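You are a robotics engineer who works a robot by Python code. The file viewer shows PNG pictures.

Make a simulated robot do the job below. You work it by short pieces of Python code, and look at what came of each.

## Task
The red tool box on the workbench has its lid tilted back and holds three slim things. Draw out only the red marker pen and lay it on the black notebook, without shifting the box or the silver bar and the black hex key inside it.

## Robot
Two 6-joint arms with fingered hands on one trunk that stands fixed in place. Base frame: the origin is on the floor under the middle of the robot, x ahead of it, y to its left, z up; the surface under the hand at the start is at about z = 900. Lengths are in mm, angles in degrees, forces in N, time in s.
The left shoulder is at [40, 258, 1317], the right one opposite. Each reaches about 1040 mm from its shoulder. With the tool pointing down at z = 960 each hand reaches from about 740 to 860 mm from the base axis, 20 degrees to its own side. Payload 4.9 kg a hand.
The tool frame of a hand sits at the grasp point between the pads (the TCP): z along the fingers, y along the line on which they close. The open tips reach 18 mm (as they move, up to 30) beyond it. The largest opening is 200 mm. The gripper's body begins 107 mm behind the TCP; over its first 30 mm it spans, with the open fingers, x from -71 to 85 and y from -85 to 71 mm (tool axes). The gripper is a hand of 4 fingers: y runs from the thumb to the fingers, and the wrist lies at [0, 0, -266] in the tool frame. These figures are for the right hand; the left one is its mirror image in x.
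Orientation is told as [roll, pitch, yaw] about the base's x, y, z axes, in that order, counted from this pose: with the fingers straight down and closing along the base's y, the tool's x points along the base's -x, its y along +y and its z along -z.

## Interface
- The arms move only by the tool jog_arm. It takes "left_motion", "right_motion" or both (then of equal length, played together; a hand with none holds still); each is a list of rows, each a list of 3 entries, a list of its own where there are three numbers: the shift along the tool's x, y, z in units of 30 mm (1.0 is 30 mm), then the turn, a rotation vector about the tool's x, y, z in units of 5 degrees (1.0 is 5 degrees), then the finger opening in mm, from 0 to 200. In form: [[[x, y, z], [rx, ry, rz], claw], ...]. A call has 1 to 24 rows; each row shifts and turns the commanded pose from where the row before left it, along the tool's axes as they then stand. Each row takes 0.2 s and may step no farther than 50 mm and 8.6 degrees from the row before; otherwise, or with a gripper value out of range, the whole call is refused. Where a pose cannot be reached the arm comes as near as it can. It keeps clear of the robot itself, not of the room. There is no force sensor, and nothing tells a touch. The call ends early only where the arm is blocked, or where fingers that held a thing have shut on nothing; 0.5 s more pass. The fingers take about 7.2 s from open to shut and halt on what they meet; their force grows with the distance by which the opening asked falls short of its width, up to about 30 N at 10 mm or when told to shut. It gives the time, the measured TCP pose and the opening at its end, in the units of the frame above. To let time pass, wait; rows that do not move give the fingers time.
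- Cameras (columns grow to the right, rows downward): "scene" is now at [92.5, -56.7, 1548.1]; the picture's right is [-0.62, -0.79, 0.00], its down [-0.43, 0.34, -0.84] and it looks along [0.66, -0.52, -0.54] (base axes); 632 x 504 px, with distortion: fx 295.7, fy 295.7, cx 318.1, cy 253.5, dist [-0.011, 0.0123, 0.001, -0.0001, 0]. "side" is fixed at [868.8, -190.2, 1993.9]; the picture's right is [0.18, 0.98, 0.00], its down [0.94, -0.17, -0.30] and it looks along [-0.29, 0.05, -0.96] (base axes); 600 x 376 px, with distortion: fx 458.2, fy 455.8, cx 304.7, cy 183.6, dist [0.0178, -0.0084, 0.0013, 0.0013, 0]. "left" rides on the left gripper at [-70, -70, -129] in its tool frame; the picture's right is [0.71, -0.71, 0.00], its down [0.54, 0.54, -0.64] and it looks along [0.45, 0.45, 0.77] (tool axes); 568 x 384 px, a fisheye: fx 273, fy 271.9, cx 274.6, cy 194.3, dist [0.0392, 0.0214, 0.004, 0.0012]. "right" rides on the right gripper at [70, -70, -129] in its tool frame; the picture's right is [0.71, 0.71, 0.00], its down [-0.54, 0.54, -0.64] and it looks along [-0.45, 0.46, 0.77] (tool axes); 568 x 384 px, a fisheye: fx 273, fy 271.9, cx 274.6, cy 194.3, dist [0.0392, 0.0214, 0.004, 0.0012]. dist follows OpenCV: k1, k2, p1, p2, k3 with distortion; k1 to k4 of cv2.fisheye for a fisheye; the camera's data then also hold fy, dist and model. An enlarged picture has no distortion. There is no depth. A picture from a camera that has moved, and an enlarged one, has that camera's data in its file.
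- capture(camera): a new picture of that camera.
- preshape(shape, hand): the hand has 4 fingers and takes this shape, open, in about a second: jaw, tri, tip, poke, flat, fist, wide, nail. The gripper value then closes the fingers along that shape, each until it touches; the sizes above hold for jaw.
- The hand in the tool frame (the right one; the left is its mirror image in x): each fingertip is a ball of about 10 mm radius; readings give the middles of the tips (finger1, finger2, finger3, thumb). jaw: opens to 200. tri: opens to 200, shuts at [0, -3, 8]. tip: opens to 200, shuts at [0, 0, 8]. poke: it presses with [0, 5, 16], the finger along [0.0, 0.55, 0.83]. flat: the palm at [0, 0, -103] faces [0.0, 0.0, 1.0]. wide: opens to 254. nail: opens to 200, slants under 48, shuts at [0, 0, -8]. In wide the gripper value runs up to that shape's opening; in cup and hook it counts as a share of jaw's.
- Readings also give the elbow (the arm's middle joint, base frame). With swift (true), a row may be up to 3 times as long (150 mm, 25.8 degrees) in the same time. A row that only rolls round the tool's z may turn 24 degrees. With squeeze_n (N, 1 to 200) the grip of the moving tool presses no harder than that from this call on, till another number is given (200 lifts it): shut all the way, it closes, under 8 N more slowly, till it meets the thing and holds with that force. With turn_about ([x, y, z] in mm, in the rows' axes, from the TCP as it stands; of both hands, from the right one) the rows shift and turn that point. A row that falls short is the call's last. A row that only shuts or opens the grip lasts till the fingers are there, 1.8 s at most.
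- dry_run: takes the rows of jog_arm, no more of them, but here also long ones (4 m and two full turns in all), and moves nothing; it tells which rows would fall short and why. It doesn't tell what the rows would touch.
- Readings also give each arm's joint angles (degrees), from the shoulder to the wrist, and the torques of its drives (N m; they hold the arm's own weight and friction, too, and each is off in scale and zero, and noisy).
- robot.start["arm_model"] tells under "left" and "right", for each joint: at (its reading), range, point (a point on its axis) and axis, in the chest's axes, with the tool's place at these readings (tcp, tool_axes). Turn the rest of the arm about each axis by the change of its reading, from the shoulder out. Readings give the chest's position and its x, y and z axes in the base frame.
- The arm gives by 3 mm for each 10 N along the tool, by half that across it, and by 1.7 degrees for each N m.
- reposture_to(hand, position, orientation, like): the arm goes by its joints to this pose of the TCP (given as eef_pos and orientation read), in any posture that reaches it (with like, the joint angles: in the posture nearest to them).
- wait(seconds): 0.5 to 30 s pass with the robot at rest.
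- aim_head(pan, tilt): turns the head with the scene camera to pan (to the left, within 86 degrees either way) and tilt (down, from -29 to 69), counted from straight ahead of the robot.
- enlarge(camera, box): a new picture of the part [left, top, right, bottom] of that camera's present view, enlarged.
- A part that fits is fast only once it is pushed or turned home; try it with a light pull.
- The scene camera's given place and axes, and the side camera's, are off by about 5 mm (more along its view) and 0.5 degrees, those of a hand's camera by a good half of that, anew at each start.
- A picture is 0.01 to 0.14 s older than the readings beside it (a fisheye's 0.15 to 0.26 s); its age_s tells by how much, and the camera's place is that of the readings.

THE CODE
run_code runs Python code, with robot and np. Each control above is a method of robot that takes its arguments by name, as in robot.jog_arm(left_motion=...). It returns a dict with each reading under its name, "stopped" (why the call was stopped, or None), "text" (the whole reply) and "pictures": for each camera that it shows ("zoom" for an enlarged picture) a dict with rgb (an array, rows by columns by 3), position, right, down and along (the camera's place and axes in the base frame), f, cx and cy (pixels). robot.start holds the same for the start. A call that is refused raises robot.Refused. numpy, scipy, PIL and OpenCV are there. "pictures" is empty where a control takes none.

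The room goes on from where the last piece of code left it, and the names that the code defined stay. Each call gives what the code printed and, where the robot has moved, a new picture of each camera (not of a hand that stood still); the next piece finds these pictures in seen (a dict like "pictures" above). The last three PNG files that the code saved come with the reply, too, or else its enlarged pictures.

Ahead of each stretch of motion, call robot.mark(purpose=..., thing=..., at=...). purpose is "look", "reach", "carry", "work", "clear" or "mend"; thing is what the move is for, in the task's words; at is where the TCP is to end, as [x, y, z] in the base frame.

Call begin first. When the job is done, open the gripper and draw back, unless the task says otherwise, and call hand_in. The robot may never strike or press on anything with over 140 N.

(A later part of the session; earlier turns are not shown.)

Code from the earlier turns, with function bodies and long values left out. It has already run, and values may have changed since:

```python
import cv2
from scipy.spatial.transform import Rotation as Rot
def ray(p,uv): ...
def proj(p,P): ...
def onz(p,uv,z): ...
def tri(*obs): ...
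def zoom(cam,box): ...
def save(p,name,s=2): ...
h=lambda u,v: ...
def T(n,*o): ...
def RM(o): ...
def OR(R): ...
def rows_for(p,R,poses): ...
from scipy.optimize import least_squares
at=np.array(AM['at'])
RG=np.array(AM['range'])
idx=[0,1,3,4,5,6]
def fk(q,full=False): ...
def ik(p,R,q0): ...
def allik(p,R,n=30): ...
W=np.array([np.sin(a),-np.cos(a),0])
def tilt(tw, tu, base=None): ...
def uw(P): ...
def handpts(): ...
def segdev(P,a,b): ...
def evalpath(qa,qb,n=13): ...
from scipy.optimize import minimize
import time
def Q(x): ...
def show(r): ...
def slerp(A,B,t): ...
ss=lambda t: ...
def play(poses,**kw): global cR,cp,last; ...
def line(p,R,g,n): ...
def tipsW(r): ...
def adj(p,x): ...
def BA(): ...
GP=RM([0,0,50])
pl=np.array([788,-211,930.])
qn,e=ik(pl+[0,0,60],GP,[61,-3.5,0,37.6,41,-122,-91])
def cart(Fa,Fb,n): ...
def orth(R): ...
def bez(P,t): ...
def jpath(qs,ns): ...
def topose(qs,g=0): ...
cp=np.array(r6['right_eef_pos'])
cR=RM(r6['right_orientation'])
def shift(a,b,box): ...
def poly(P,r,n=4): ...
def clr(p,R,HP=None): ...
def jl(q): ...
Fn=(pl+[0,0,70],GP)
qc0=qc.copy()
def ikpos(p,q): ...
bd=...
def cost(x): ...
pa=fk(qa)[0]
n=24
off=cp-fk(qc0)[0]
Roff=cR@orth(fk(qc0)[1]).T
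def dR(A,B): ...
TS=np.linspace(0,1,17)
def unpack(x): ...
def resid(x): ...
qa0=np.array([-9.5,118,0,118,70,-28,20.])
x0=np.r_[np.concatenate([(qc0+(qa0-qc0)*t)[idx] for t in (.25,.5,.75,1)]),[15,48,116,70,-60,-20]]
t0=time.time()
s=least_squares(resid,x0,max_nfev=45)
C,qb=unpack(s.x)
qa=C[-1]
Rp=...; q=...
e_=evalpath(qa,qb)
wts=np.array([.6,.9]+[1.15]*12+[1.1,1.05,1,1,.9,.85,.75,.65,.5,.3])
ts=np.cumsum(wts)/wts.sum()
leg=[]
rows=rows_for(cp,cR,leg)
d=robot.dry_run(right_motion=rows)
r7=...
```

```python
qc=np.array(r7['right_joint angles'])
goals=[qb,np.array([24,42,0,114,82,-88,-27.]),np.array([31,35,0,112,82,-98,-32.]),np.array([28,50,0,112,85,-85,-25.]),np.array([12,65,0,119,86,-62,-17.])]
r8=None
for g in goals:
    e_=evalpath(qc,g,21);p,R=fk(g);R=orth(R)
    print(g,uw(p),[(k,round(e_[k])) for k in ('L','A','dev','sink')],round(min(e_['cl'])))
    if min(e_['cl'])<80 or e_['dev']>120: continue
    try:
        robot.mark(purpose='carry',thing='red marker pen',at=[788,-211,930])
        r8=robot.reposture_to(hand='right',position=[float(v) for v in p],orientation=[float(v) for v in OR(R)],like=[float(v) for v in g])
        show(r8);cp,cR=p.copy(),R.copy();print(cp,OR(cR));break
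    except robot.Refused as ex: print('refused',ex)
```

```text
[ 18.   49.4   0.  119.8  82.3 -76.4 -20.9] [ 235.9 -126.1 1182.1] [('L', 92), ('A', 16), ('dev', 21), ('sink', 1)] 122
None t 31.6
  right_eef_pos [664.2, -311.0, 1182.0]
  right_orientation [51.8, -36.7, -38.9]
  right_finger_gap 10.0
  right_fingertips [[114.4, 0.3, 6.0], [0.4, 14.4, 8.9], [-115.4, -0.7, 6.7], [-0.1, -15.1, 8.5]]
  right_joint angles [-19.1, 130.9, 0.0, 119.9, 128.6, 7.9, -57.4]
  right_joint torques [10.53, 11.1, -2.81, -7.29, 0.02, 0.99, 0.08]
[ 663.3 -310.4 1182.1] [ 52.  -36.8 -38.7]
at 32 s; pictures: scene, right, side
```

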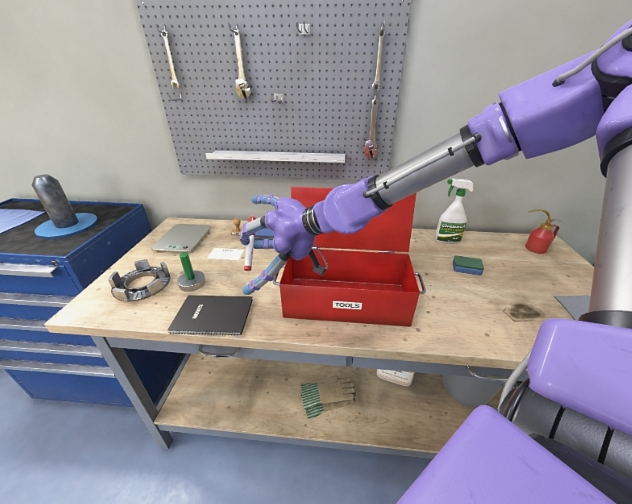

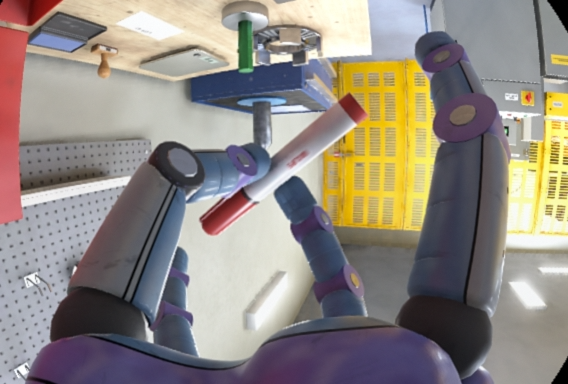

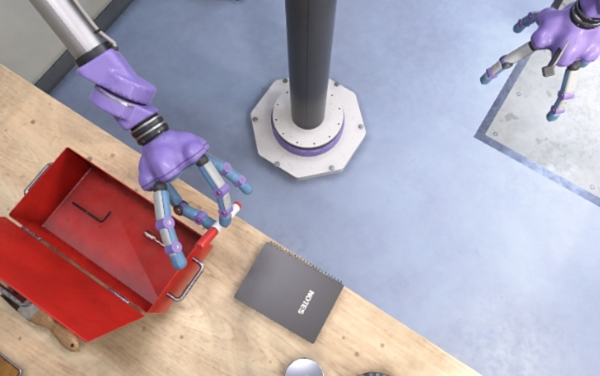

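```python
print(r8['text'])
print(np.array(allik(cp,cR,60)))
qc=np.array(r8['right_joint angles'])
q=qb.copy()
for f in cart((cp,cR),Fn,9)['F'][1:]:
    q,e=ik(*f,q);a=evalpath(qc,q,21)
    print(uw(f[0]),q,[(k,round(a[k])) for k in ('L','A','dev','sink')],round(min(a['cl'])),len(allik(*f,25)))
    print('   ',robot.dry_run(right_motion=rows_for(cp,cR,[(f[0],f[1],0)]))['text'].split('\n')[0])
E8=zoom('right',[205,95,365,255]);save(E8,'e8.png')
```

```text
time_s: 31.6
left_eef_pos: [444.2, 406.1, 1117.7]
left_orientation: [0.1, 0.1, 0.0]
left_finger_gap: 200.0
left_shape: jaw
left_fingertips: [[-109.4, -0.6, 8.2], [-0.3, 110.4, 8.1], [109.9, -0.1, 8.1], [-0.9, -110.2, 8.1]]
left_joint angles: [-8.7, 130.6, 0.0, 121.4, -78.4, 73.3, -83.8]
left_joint torques: [17.98, 10.94, -0.19, -5.15, 0.14, 0.02, 0.11]
left_elbow: [110.6, 539.7, 1549.9]
right_eef_pos: [664.2, -311.0, 1182.0]
right_orientation: [51.8, -36.7, -38.9]
right_finger_gap: 10.0
right_shape: tip
right_fingertips: [[114.4, 0.3, 6.0], [0.4, 14.4, 8.9], [-115.4, -0.7, 6.7], [-0.1, -15.1, 8.5]]
right_joint angles: [-19.1, 130.9, 0.0, 119.9, 128.6, 7.9, -57.4]
right_joint torques: [10.53, 11.1, -2.81, -7.29, 0.02, 0.99, 0.08]
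right_elbow: [149.1, -537.7, 1537.2]
chest position: [0.4, 0.7, 1318.5]
chest axes: [[1.0, 0.0, -0.0001], [0.0, 1.0, -0.0001], [0.0001, 0.0001, 1.0]]
head pan, tilt: [-38.0, 33.0]
[[  18.    49.4    0.   119.8   82.3  -76.4  -20.9]
 [ -19.2  130.6    0.   119.8  127.6    7.9  -56.8]
 [ -19.1  130.6    0.   119.8  -48.6   -7.9  127.3]
 [  18.1   49.4    0.   119.8 -140.7   76.4  116.2]]
[ 255.7 -123.5 1159.3] [ 25.4  37.7   0.  113.   87.3 -95.2 -29.2] [('L', 148), ('A', 15), ('dev', 56), ('sink', 3)] 100 4
    every row is in reach
[ 275.5 -120.8 1136.6] [  31.8   28.5    0.   105.7   89.8 -111.6  -34.9] [('L', 218), ('A', 24), ('dev', 76), ('sink', 4)] 71 2
    right hand would fall short: row 1 (row 1: joint 2 at its end (1 is at the shoulder); short by 18.0 mm and 6.0 degrees; another posture of the arm reaches the last pose)
[ 295.2 -118.2 1113.8] [  37.6   20.8    0.    97.7   90.3 -125.6  -39.5] [('L', 301), ('A', 34), ('dev', 104), ('sink', 6)] 40 1
    right hand would fall short: row 1 (row 1: joint 2 at its end (1 is at the shoulder); short by 48.0 mm and 17.0 degrees; another posture of the arm reaches the last pose)
[ 315.  -115.5 1091. ] [  43.    14.2    0.    89.    88.7 -136.8  -44.4] [('L', 397), ('A', 46), ('dev', 138), ('sink', 11)] 6 1
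    right hand would fall short: row 1 (row 1: joint 2 at its end (1 is at the shoulder); short by 78.0 mm and 29.0 degrees; another posture of the arm reaches the last pose)
[ 334.7 -112.9 1068.3] [  48.     8.6    0.    79.4   84.1 -144.   -51. ] [('L', 510), ('A', 61), ('dev', 181), ('sink', 17)] -14 2
    right hand would fall short: row 1 (row 1: joint 2 at its end (1 is at the shoulder); short by 108.0 mm and 39.0 degrees; another posture of the arm reaches the last pose)
[ 354.5 -110.2 1045.5] [  53.2    3.8    0.    68.5   75.2 -145.9  -60.9] [('L', 652), ('A', 78), ('dev', 234), ('sink', 25)] -14 2
    right hand would fall short: row 1 (row 1: joint 2 at its end (1 is at the shoulder); short by 138.0 mm and 51.0 degrees; another posture of the arm reaches the last pose)
[ 374.3 -107.6 1022.8] [  58.9   -0.3    0.    55.4   62.2 -141.7  -73.9] [('L', 832), ('A', 100), ('dev', 302), ('sink', 37)] -14 2
    right hand would fall short: row 1 (row 1: joint 2 at its end (1 is at the shoulder); short by 169.0 mm and 62.0 degrees; another posture of the arm reaches the last pose)
[ 394.  -104.9 1000. ] [  66.7   -3.8    0.    37.5   46.4 -131.4  -89. ] [('L', 1079), ('A', 129), ('dev', 390), ('sink', 50)] -27 2
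    right hand would fall short: row 1 (row 1: joint 2 at its end (1 is at the shoulder); short by 199.0 mm and 74.0 degrees; another posture of the arm reaches the last pose)
at 32 s; pictures: scene, side, e8.png
```

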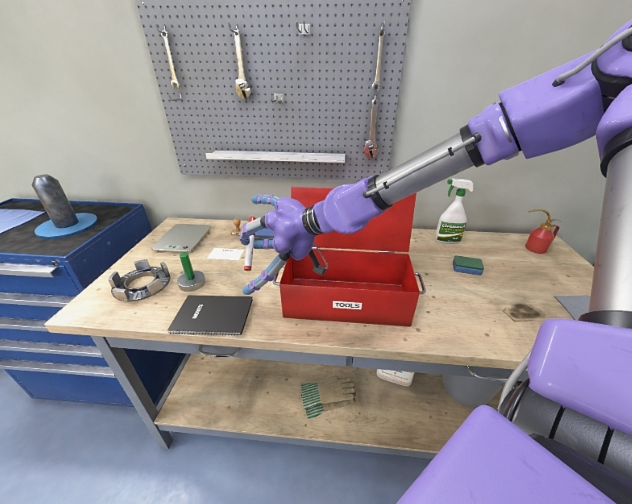

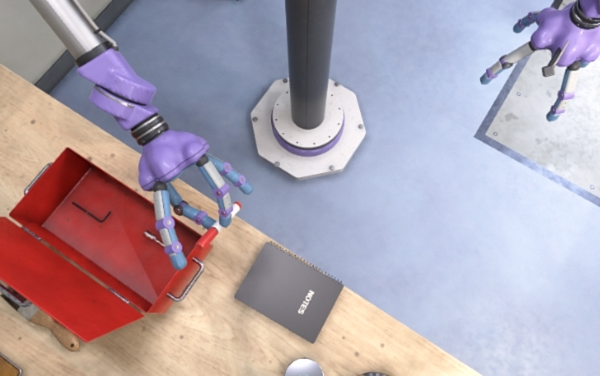

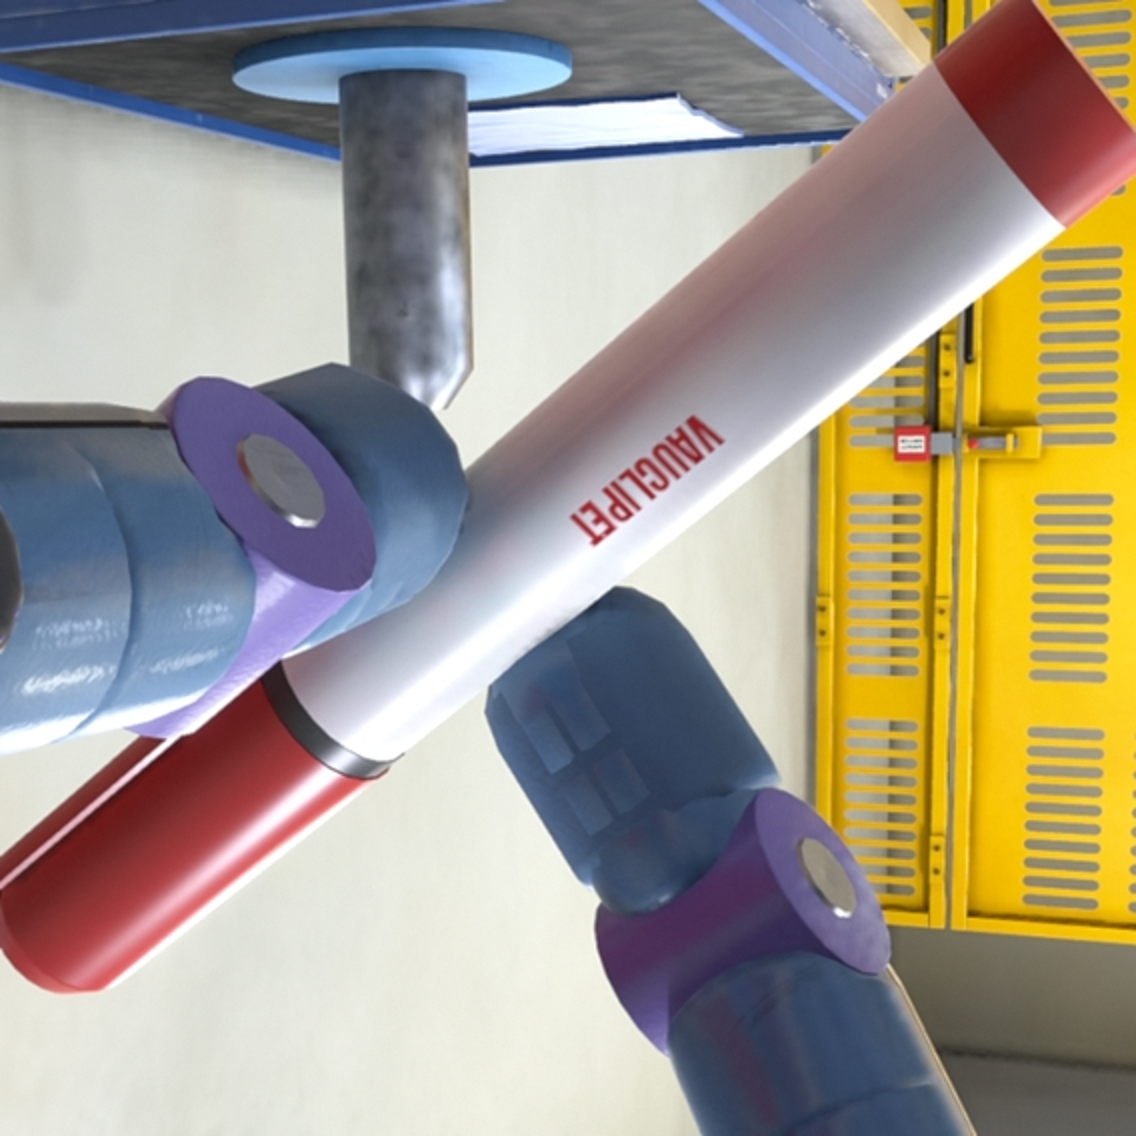

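```python
def goal_opt(q2,q5,q6,cmin):
    def r(x):
        g=np.array([x[0],q2,0,x[1],q5,q6,x[2]]);F=[fk(qc+(g-qc)*t) for t in np.linspace(0,1,9)];o=[]
        for i in range(1,9): o+=list(F[i][0]-F[i-1][0])+list(2*dR(F[i-1][1],F[i][1]))+[6*max(0,cmin-clr(*F[i]))]
        return np.array(o+list((Fn[0]-F[-1][0])/3)+list(2*dR(F[-1][1],Fn[1])/3))
    x=least_squares(r,[38,105,-35],bounds=([0,60,-120],[80,125,60])).x
    return np.array([x[0],q2,0,x[1],q5,q6,x[2]])
GO=[]
for q2,q5,q6 in ((24,85,-120),(24,75,-105),(24,65,-92),(24,95,-130),(18,75,-110),(18,88,-125)):
    for cmin in (95,140):
        g=goal_opt(q2,q5,q6,cmin);a=evalpath(qc,g,21);p,R=fk(g)
        S=allik(p,orth(R),25);qm,e=ik(p,R,qc)
        GO.append(g);print(g,uw(p),[(k,round(a[k])) for k in ('L','A','dev','sink')],round(min(a['cl'])),'rest',round(np.linalg.norm(p-Fn[0])),'nsol',len(S),'ifup',round(clr(*fk(qm))),round(e))
```

```text
[  30.    24.     0.   116.9   85.  -120.   -41.5] [ 273.2 -166.4 1160.6] [('L', 182), ('A', 41), ('dev', 67), ('sink', 24)] 93 rest 210 nsol 1 ifup 111 24
[  39.    24.     0.   115.1   85.  -120.   -16.7] [ 285.6 -145.6 1248.9] [('L', 179), ('A', 22), ('dev', 55), ('sink', 0)] 126 rest 275 nsol 1 ifup 180 25
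[  24.8   24.     0.   119.3   75.  -105.   -48. ] [ 287.1 -163.8 1155.2] [('L', 175), ('A', 38), ('dev', 59), ('sink', 19)] 94 rest 197 nsol 1 ifup 108 23
[  36.    24.     0.   113.6   75.  -105.    -5.2] [ 302.9 -119.7 1244.5] [('L', 187), ('A', 17), ('dev', 54), ('sink', 0)] 126 rest 261 nsol 1 ifup 181 27
[ 22.5  24.    0.  118.8  65.  -92.  -34.3] [ 295.4 -135.8 1161.9] [('L', 165), ('A', 25), ('dev', 46), ('sink', 16)] 93 rest 192 nsol 1 ifup 115 23
[ 31.6  24.    0.  117.7  65.  -92.   -8.8] [ 307.2 -117.8 1261. ] [('L', 174), ('A', 23), ('dev', 43), ('sink', 0)] 126 rest 275 nsol 1 ifup 190 24
[  31.6   24.     0.   115.7   95.  -130.   -33.6] [ 263.4 -184.1 1151.5] [('L', 195), ('A', 43), ('dev', 78), ('sink', 23)] 93 rest 215 nsol 1 ifup 129 24
[  42.2   24.     0.   111.7   95.  -130.   -23.1] [ 279.  -151.7 1244.1] [('L', 190), ('A', 33), ('dev', 63), ('sink', 0)] 126 rest 274 nsol 1 ifup 165 51
[  27.1   18.     0.   118.1   75.  -110.   -47.5] [ 309.8 -179.8 1159.9] [('L', 203), ('A', 37), ('dev', 58), ('sink', 25)] 94 rest 196 nsol 1 ifup 125 40
[  37.8   18.     0.   114.4   75.  -110.   -14.9] [ 326.3 -149.5 1257.3] [('L', 207), ('A', 14), ('dev', 49), ('sink', 0)] 126 rest 270 nsol 1 ifup 198 45
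[  31.8   18.     0.   115.3   88.  -125.   -38.5] [ 301.  -195.2 1160.7] [('L', 218), ('A', 40), ('dev', 67), ('sink', 28)] 94 rest 206 nsol 1 ifup 138 43
[  41.6   18.     0.   112.4   88.  -125.   -21.7] [ 316.  -170.5 1252.6] [('L', 216), ('A', 26), ('dev', 55), ('sink', 0)] 126 rest 272 nsol 1 ifup 191 46
at 32 s; pictures: none, as the robot has not moved
```

```python
r9=None
robot.mark(purpose='carry',thing='red marker pen',at=[788,-211,930])
for i in (4,2,8,0,10,6,3,5,9,1):
    g=GO[i];p,R=fk(g);R=orth(R)
    try:
        r9=robot.reposture_to(hand='right',position=[float(v) for v in p],orientation=[float(v) for v in OR(R)],like=[float(v) for v in g])
        show(r9);cp,cR=p.copy(),R.copy();print(i,g,cp,OR(cR));break
    except robot.Refused as ex: print(i,'refused',ex)
```

```text
4 refused it found no way there; nothing moved
2 refused it found no way there; nothing moved
8 refused it found no way there; nothing moved
0 refused it found no way there; nothing moved
10 refused it found no way there; nothing moved
6 refused it found no way there; nothing moved
3 refused it found no way there; nothing moved
5 refused it found no way there; nothing moved
9 refused it found no way there; nothing moved
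1 refused it found no way there; nothing moved
at 32 s; pictures: scene, side
```

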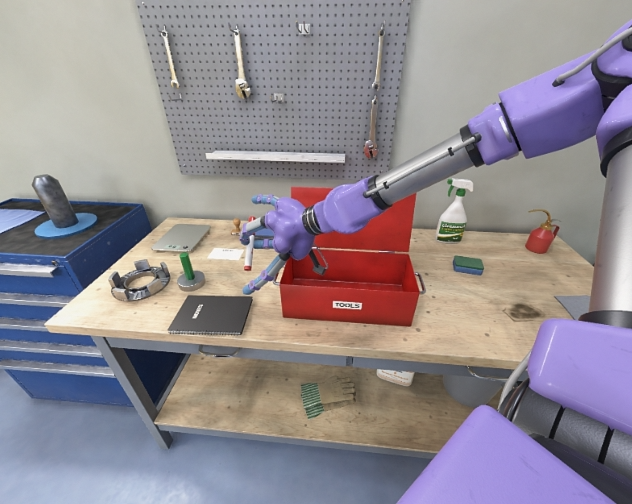

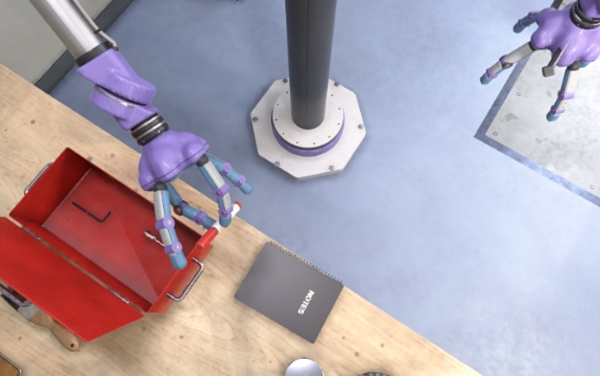

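```python
for i in (4,2,8,0,3,5):
    g=GO[i];p,R=fk(g);R=orth(R)
    print(i,robot.dry_run(right_motion=rows_for(cp,cR,[(p,R,0)]))['text'].split('\n')[0])
    print('  via joints path:',robot.dry_run(right_motion=rows_for(cp,cR,topose(jpath([qc,g],[24]))))['text'].split('\n')[0])
for i in (4,2,8,0,3,5):
    g=GO[i];p,R=fk(g);R=orth(R);t0=time.time()
    try:
        r9=robot.reposture_to(hand='right',position=[float(v) for v in p],orientation=[float(v) for v in OR(R)])
        show(r9);cp,cR=p.copy(),R.copy();print(i,g,cp,OR(cR));break
    except robot.Refused as ex: print(i,'refused',ex,round(time.time()-t0,2))
```

```text
4 right hand would fall short: row 1 (row 1: joint 2 at its end (1 is at the shoulder); short by 25.0 mm and 5.0 degrees; another posture of the arm reaches the last pose)
  via joints path: every row is in reach
2 right hand would fall short: row 1 (row 1: joint 2 at its end (1 is at the shoulder); short by 27.0 mm and 12.0 degrees; another posture of the arm reaches the last pose)
  via joints path: right hand would fall short: row 17, 18, 19, 20, 21, 22, 23, 24 (row 17: joint 4 at its end (1 is at the shoulder); short by 9.0 mm and 1.0 degrees; another posture of the arm reaches the last pose)
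8 right hand would fall short: row 1 (row 1: joint 2 at its end (1 is at the shoulder); short by 49.0 mm and 16.0 degrees; another posture of the arm reaches the last pose)
  via joints path: every row is in reach
0 right hand would fall short: row 1 (row 1: joint 2 at its end (1 is at the shoulder); short by 21.0 mm and 13.0 degrees; another posture of the arm reaches the last pose)
  via joints path: right hand would fall short: row 18, 19, 20, 21, 22, 23, 24 (row 18: joint 4 at its end (1 is at the shoulder); short by 5.0 mm and 1.0 degrees; another posture of the arm reaches the last pose)
3 right hand would fall short: row 1 (row 1: joint 2 at its end (1 is at the shoulder); short by 38.0 mm and 4.0 degrees; another posture of the arm reaches the last pose)
  via joints path: every row is in reach
5 right hand would fall short: row 1 (row 1: joint 2 at its end (1 is at the shoulder); short by 39.0 mm and 5.0 degrees; another posture of the arm reaches the last pose)
  via joints path: every row is in reach
4 refused it found no way there; nothing moved 0.11
2 refused it found no way there; nothing moved 0.11
8 refused it found no way there; nothing moved 0.12
0 refused it found no way there; nothing moved 0.12
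3 refused it found no way there; nothing moved 0.14
5 refused it found no way there; nothing moved 0.11
at 32 s; pictures: scene, side
```

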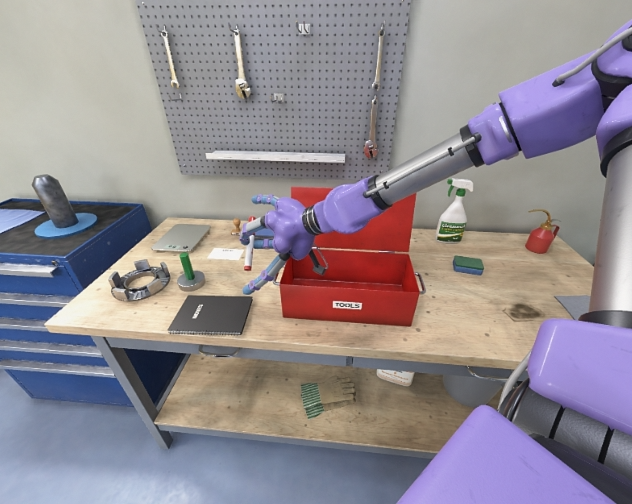

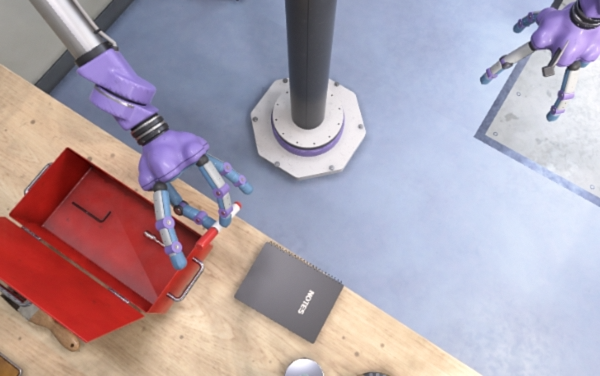

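```python
def jac(q):
    p,R=fk(q);J=np.zeros((6,6))
    for k,j in enumerate(idx):
        a,B=fk(q+.01*np.eye(7)[j]);J[:3,k]=(a-p)/1000/np.radians(.01);J[3:,k]=Rot.from_matrix(B@R.T).as_rotvec()/np.radians(.01)
    return J
np.set_printoptions(precision=2)
for q5 in (60,90,128,164):
    for q6 in (-60,-35,-20,20,35,60):
        q=np.array([0,90,0,118,q5,q6,0.]);u_,s_,vt=np.linalg.svd(jac(q));n=vt[-1]/vt[-1][1]
        print(q5,q6,n,round(s_[-1],4),fk(q)[1][:,2])
np.set_printoptions(precision=1)
```

```text
60 -60 [-0.54  1.   -0.   -0.16  0.79  0.63] 0.0 [ 0.82 -0.2  -0.54]
60 -35 [-0.54  1.   -0.   -0.62  0.86  0.95] 0.0 [ 0.91  0.13 -0.39]
60 -20 [-0.54  1.   -0.   -1.34  0.9   1.6 ] 0.0 [ 0.92  0.3  -0.24]
60 20 [-0.54  1.    0.    1.66  0.99 -1.6 ] 0.0 [0.78 0.56 0.27]
60 35 [-0.54  1.    0.    0.94  1.03 -0.95] 0.0 [0.68 0.57 0.47]
60 60 [-0.54  1.    0.    0.47  1.1  -0.63] 0.0 [0.46 0.46 0.76]
90 -60 [-0.54  1.   -0.    0.08  1.09 -0.  ] 0.0 [ 0.65  0.1  -0.75]
90 -35 [-0.54  1.   -0.    0.08  1.09 -0.  ] 0.0 [ 0.8   0.34 -0.5 ]
90 -20 [-0.54  1.   -0.    0.08  1.09 -0.  ] 0.0 [ 0.86  0.43 -0.3 ]
90 20 [-0.54  1.   -0.    0.08  1.09  0.  ] 0.0 [0.86 0.43 0.3 ]
90 35 [-0.54  1.   -0.    0.08  1.09  0.  ] 0.0 [0.8  0.34 0.5 ]
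90 60 [-0.54  1.   -0.    0.08  1.09  0.  ] 0.0 [0.65 0.1  0.75]
128 -60 [-0.54  1.    0.    0.59  1.05 -0.78] 0.0 [ 0.42  0.55 -0.72]
128 -35 [-0.54  1.    0.    1.16  0.97 -1.17] 0.0 [ 0.65  0.62 -0.44]
128 -20 [-0.54  1.    0.    2.05  0.92 -1.96] 0.0 [ 0.77  0.59 -0.25]
128 20 [-0.54  1.   -0.   -1.65  0.8   1.97] 0.0 [0.94 0.27 0.22]
128 35 [-0.54  1.   -0.   -0.76  0.75  1.17] 0.0 [0.94 0.08 0.34]
128 60 [-0.54  1.   -0.   -0.19  0.67  0.78] 0.0 [ 0.85 -0.26  0.46]
164 -60 [-0.54  1.    0.    1.09  0.6  -1.21] 0.0 [ 0.24  0.88 -0.41]
164 -35 [-0.54  1.    0.    1.98  0.47 -1.83] 0.0 [ 0.55  0.81 -0.21]
164 -20 [-0.54  1.    0.    3.36  0.39 -3.07] 0.0 [ 0.71  0.69 -0.11]
164 20 [-0.54  1.   -0.   -2.41  0.21  3.07] 0.0 [0.98 0.19 0.06]
164 35 [-0.54  1.   -0.   -1.02  0.14  1.83] 0.0 [ 1.   -0.03  0.06]
164 60 [-0.54  1.   -0.   -0.13 -0.    1.21] 0.0 [ 0.92 -0.4  -0.  ]
at 32 s; pictures: none, as the robot has not moved
```

```python
qN,_=ik(*Fn,qn)
K=40;kA,kB=9,17
def knots(x): return np.vstack([qc]+[Q(x[6*i:6*i+6]) for i in range(K-1)]+[qN])
_c={}
def fkc(q):
    k=q.tobytes()
    if k not in _c:
        if len(_c)>20000:_c.clear()
        p,R=fk(q);_c[k]=(p,R,clr(p,R))
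    return _c[k]
def resid(x):
    qs=knots(x);F=[fkc(q) for q in qs];r=[]
    for i in range(1,K+1):
        q=qs[i]
        r+=list(F[i][0]-F[i-1][0])+list(2.5*dR(F[i-1][1],F[i][1]))+list(.8*(q-qs[i-1]))
        r+=[2*max(0,min(100,50+4*(K-i))-F[i][2]),5*max(0,q[3]-122),10*max(0,q[4]-165),5*max(0,-140-q[5])]
        if kA<=i<=kB: r+=[30*(q[4]-165),30*(q[1]-(105-32*(i-kA)/(kB-kA))),10*max(0,q[5]+32)]
    return np.array(r)
way=[qc,np.array([-5,105,0,118,165,-33,-70.]),np.array([12,73,0,115,165,-45,-80.]),np.array([35,30,0,105,100,-120,-70.]),qN]
x0=np.concatenate([q[idx] for q in jpath(way,[kA,kB-kA,11,K-kB-11])[:-1]])
t0=time.time();s=least_squares(resid,x0,max_nfev=30);print(time.time()-t0,s.cost)
QS=knots(s.x);Rp=cR
for i,q in enumerate(QS):
    p,R=fk(q);print(i,uw(p),round(clr(p,R)),q,round(np.linalg.norm(dR(Rp,R)),1));Rp=R
```

```text
5.459172248840332 5037.462758086225
0 [ 236.2 -126.3 1182.6] 126 [-19.1 130.9   0.  119.9 128.6   7.9 -57.4] 0.2
1 [ 230.  -130.8 1184.3] 127 [-17.3 127.1   0.  120.4 132.2   4.3 -61.5] 1.2
2 [ 224.4 -135.  1185.9] 129 [-15.5 123.3   0.  120.5 136.    0.2 -65.6] 1.6
3 [ 219.4 -138.9 1187.5] 130 [-13.9 119.5   0.  120.2 140.   -4.2 -69.5] 1.9
4 [ 215.  -142.6 1189. ] 131 [-12.4 116.    0.  119.5 144.2  -8.9 -73.1] 2.2
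5 [ 210.9 -146.  1190.4] 132 [-11.1 112.9   0.  118.6 148.3 -13.7 -76.5] 2.5
6 [ 207.  -149.4 1191.8] 133 [-10.1 110.3   0.  117.4 152.5 -18.5 -79.5] 2.6
7 [ 203.  -152.6 1193.1] 133 [ -9.4 108.1   0.  116.1 156.6 -23.1 -82.3] 2.7
8 [ 199.  -156.  1194.5] 134 [ -8.9 106.4   0.  114.8 160.8 -27.6 -84.9] 2.8
9 [ 194.7 -159.3 1195.9] 134 [ -8.6 105.    0.  113.4 165.  -31.9 -87.3] 2.8
10 [ 193.7 -162.4 1195.6] 132 [ -7.9 101.    0.  112.9 165.  -33.9 -88.4] 2.9
11 [ 192.8 -165.4 1195.4] 130 [ -7.2  97.    0.  112.4 165.  -36.1 -89.3] 3.0
12 [ 191.9 -168.4 1195.1] 126 [ -6.4  93.    0.  111.7 165.  -38.5 -90. ] 3.0
13 [ 191.2 -171.4 1194.8] 121 [ -5.6  89.    0.  111.  165.  -41.  -90.6] 3.0
14 [ 190.6 -174.3 1194.4] 115 [ -4.7  85.    0.  110.1 165.  -43.7 -91.1] 3.0
15 [ 190.1 -177.2 1194. ] 109 [ -3.7  81.    0.  109.2 165.  -46.6 -91.3] 3.0
16 [ 189.9 -180.  1193.5] 104 [ -2.6  77.    0.  108.1 165.  -49.7 -91.3] 3.0
17 [ 189.9 -182.8 1193. ] 99 [ -1.5  73.    0.  106.9 165.  -52.9 -91.1] 3.0
18 [ 197.5 -182.6 1190.3] 100 [  3.2  68.7   0.  106.9 153.5 -56.8 -81.3] 4.1
19 [ 205.8 -181.6 1186.6] 100 [  8.   63.9   0.  106.6 143.8 -62.5 -72.7] 4.2
20 [ 214.8 -180.  1182.2] 100 [ 12.6  58.9   0.  106.1 136.  -69.5 -65.4] 4.3
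21 [ 224.3 -177.8 1177. ] 100 [ 16.9  53.9   0.  105.3 129.8 -77.2 -59.6] 4.3
22 [ 234.2 -175.2 1171.1] 100 [ 20.9  49.    0.  104.4 124.9 -85.1 -55.1] 4.3
23 [ 244.4 -172.2 1164.5] 100 [ 24.5  44.3   0.  103.3 120.9 -93.  -51.7] 4.2
24 [ 254.9 -168.9 1157.4] 100 [  27.8   39.7    0.   102.   117.6 -100.6  -49.1] 4.2
25 [ 265.5 -165.5 1149.8] 100 [  30.7   35.3    0.   100.6  114.7 -107.8  -47.3] 4.1
26 [ 276.2 -161.9 1141.8] 100 [  33.3   31.2    0.    98.9  112.  -114.5  -46.1] 4.1
27 [ 287.1 -158.1 1133.2] 100 [  35.7   27.3    0.    97.   109.3 -120.7  -45.4] 4.0
28 [ 298.1 -154.3 1123.3] 98 [  37.7   23.7    0.    94.8  106.6 -125.7  -45.8] 3.7
29 [ 309.1 -150.3 1112.2] 94 [  39.4   20.5    0.    92.3  103.8 -129.5  -47. ] 3.4
30 [ 320.1 -146.5 1101.2] 91 [  41.1   17.4    0.    89.7  100.7 -132.9  -48.5] 3.5
31 [ 331.1 -142.8 1090.3] 86 [  42.9   14.5    0.    86.8   97.1 -135.7  -50.4] 3.6
32 [ 341.8 -139.1 1079.4] 82 [  44.6   11.7    0.    83.6   93.2 -138.   -52.7] 3.7
33 [ 351.8 -134.5 1068.4] 78 [  46.5    9.3    0.    80.    88.8 -139.4  -55.8] 4.0
34 [ 360.6 -129.  1057.3] 74 [  48.5    7.1    0.    75.8   84.1 -140.   -59.8] 4.2
35 [ 368.2 -123.  1046.3] 71 [  50.8    5.2    0.    71.2   79.1 -140.2  -64.4] 4.6
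36 [ 374.9 -117.9 1036. ] 69 [  53.4    3.2    0.    65.8   73.7 -140.2  -68.9] 5.1
37 [ 380.4 -114.  1026.7] 64 [  56.5    1.2    0.    59.7   67.8 -140.   -73.3] 5.6
38 [ 385.4 -110.5 1017.6] 59 [  59.7   -0.6    0.    52.9   61.2 -138.5  -78.2] 5.6
39 [ 390.  -107.4 1008.7] 55 [  63.1   -2.3    0.    45.6   54.  -135.6  -83.5] 5.5
40 [ 394.  -104.9 1000. ] 52 [  66.7   -3.8    0.    37.5   46.4 -131.4  -89. ] 5.3
at 32 s; pictures: none, as the robot has not moved
```

```python
def simulate(poses,lam,iters,wo,dp,prior,sub,lim=1.):
    q=qc.copy();p0,Ra=fk(q);lo=RG[idx,0]-lim;hi=RG[idx,1]+lim;worst=0
    for p,R,g in poses:
        for k in range(1,sub+1):
            pt=p0+(p-p0)*k/sub+dp;Rt=slerp(orth(Ra),R,k/sub)
            for _ in range(iters):
                a,B=fk(q);e=np.r_[(pt-a)/1000,wo*Rot.from_matrix(Rt@B.T).as_rotvec()]
                if np.linalg.norm(e)<1e-4: break
                J=jac(q);J[3:]*=wo
                Ji=np.linalg.solve(J.T@J+lam**2*np.eye(6),J.T)
                dq=Ji@e+(np.eye(6)-Ji@J)@np.radians((at-q)[idx])*prior
                dq*=min(1,.3/np.abs(dq).max())
                q[idx]=np.clip(q[idx]+np.degrees(dq),lo,hi)
        worst=max(worst,np.linalg.norm(fk(q)[0]-pt));p0,Ra=p,R
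    return q,round(worst,1)
part1=topose(QS[1:21])
t0=time.time()
for lam,iters,wo,prior in ((.01,8,.3,0),(.05,5,.3,0),(.03,12,1,0),(.03,8,.3,.005),(.1,6,.5,0)):
    for dy in (-2,2):
        print(lam,iters,wo,prior,dy,*simulate(part1,lam,iters,wo,np.array([0,dy,0]),prior,2))
print(time.time()-t0)
print(robot.dry_run(right_motion=rows_for(cp,cR,part1+topose(QS[[23,26,30,34]])))['text'])
```

```text
0.01 8 0.3 0 -2 [ 12.5  59.3   0.  105.9 136.4 -69.5 -65.8] 4.0
0.01 8 0.3 0 2 [ 12.7  58.6   0.  106.2 135.5 -69.6 -65.1] 3.4
0.05 5 0.3 0 -2 [ 12.4  59.3   0.  105.9 136.5 -69.4 -65.8] 1.8
0.05 5 0.3 0 2 [ 12.7  58.7   0.  106.3 135.6 -69.5 -65.1] 2.5
0.03 12 1 0 -2 [ 12.5  59.3   0.  105.9 136.5 -69.5 -65.8] 2.0
0.03 12 1 0 2 [ 12.7  58.6   0.  106.2 135.6 -69.6 -65.1] 1.2
0.03 8 0.3 0.005 -2 [ 12.5  59.3   0.  105.9 136.4 -69.4 -65.7] 2.4
0.03 8 0.3 0.005 2 [ 12.7  58.6   0.  106.3 135.5 -69.5 -65. ] 2.8
0.1 6 0.5 0 -2 [ 12.   59.9   0.  106.1 136.9 -68.7 -66.4] 4.0
0.1 6 0.5 0 2 [ 12.2  59.2   0.  106.5 136.  -68.9 -65.6] 4.4
2.636195182800293
every row is in reach
right fingertips at the last pose, as now bent (base frame): [[658.0, -269.0, 1005.0], [741.0, -203.0, 1052.0], [840.0, -162.0, 1097.0], [758.0, -227.0, 1047.0]]
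at 32 s; pictures: scene, side
```

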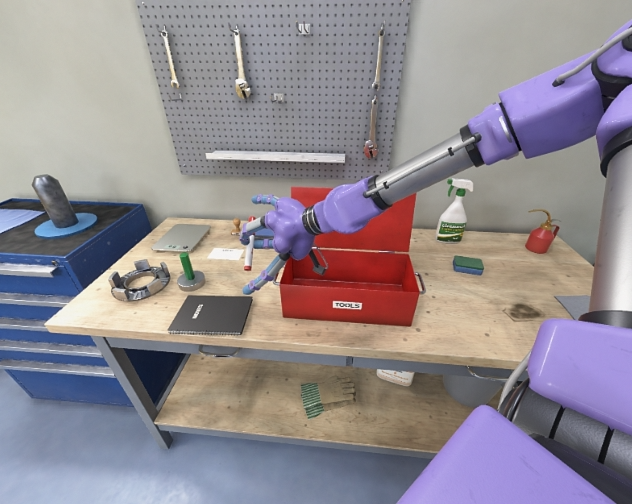

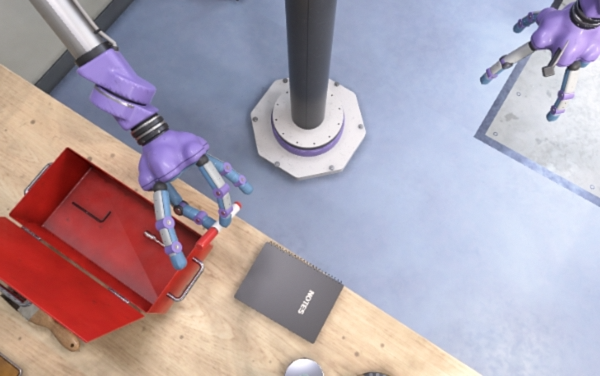

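```python
robot.mark(purpose='carry',thing='red marker pen',at=[788,-211,930])
r9=play(part1);print(QS[20],r9['right_elbow'])
```

```text
None t 36.0
  right_eef_pos [610.1, -288.7, 1182.0]
  right_orientation [70.0, -30.6, -18.0]
  right_finger_gap 10.4
  right_fingertips [[114.4, 0.3, 6.0], [0.4, 14.4, 8.9], [-115.4, -0.7, 6.7], [-0.1, -15.1, 8.5]]
  right_joint angles [12.9, 58.6, 0.0, 105.6, 136.3, -70.3, -65.5]
  right_joint torques [10.0, 14.68, -2.98, 7.3, 1.05, 0.94, 0.12]
  cmd [ 609.7 -288.4 1182.2] [ 69.8 -30.6 -18.3]
[ 12.6  58.9   0.  106.1 136.  -69.5 -65.4] [113.8, -576.2, 1133.8]
at 36 s; pictures: scene, right, side
```

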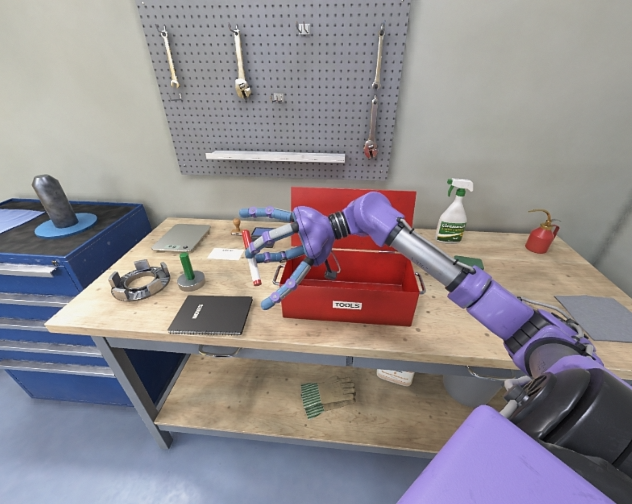

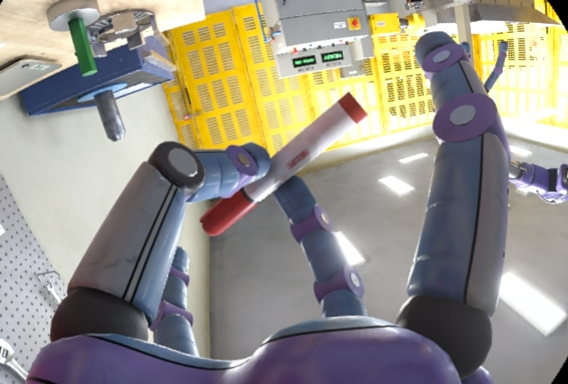

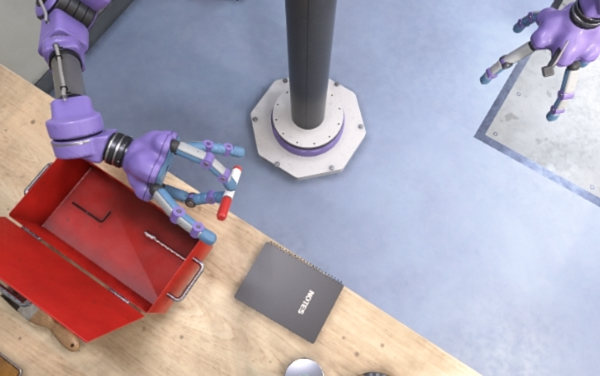

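```python
def armclr(q):
    P=fk(q,True)[2];X=uw(np.array([P[3]+(P[5]-P[3])*t for t in np.linspace(0,1,12)]))
    def bx(lo,hi): return np.linalg.norm(np.maximum(0,np.maximum(np.array(lo)-X,X-np.array(hi))),axis=1).min()
    return min(bx([-187,-93,880],[228,95,1031]),bx([-800,-200,0],[800,500,905]))
ac=min(armclr(q) for q in QS[21:]);print('forearm axis clearance',ac)
N1=zoom('side',[225,235,355,350]);N2=zoom('scene',[160,285,260,345])
part2=topose(QS[21:])+[(pl+[0,0,z],GP,0) for z in (58,45,35,30)]
d=robot.dry_run(right_motion=rows_for(cp,cR,part2));print(d['text'])
if ac>110 and d['text'].startswith('every row'):
    robot.mark(purpose='carry',thing='red marker pen',at=[788,-211,930])
    r10=play(part2)
    P1=zoom('right',[205,95,365,255]);save(P1,'p1.png');save(N1,'n1.png');save(N2,'n2.png')
```

```text
forearm axis clearance 201.10339978109957
every row is in reach
right fingertips at the last pose, as now bent (base frame): [[714.0, -299.0, 954.0], [776.0, -201.0, 951.0], [862.0, -123.0, 953.0], [799.0, -221.0, 952.0]]
None t 41.2
  right_eef_pos [788.9, -212.4, 959.8]
  right_orientation [0.1, 0.0, 50.0]
  right_finger_gap 10.4
  right_fingertips [[114.4, 0.3, 6.0], [0.4, 14.4, 8.9], [-115.4, -0.7, 6.7], [-0.1, -15.1, 8.5]]
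  right_joint angles [65.3, -3.7, 0.0, 34.4, 41.8, -124.0, -93.6]
  right_joint torques [22.06, -1.27, -2.92, 15.01, 0.15, -0.17, 0.13]
  cmd [ 788. -211.  960.] [ 0.  0. 50.]
at 41 s; pictures: scene, right, side, p1.png, n1.png, n2.png
```

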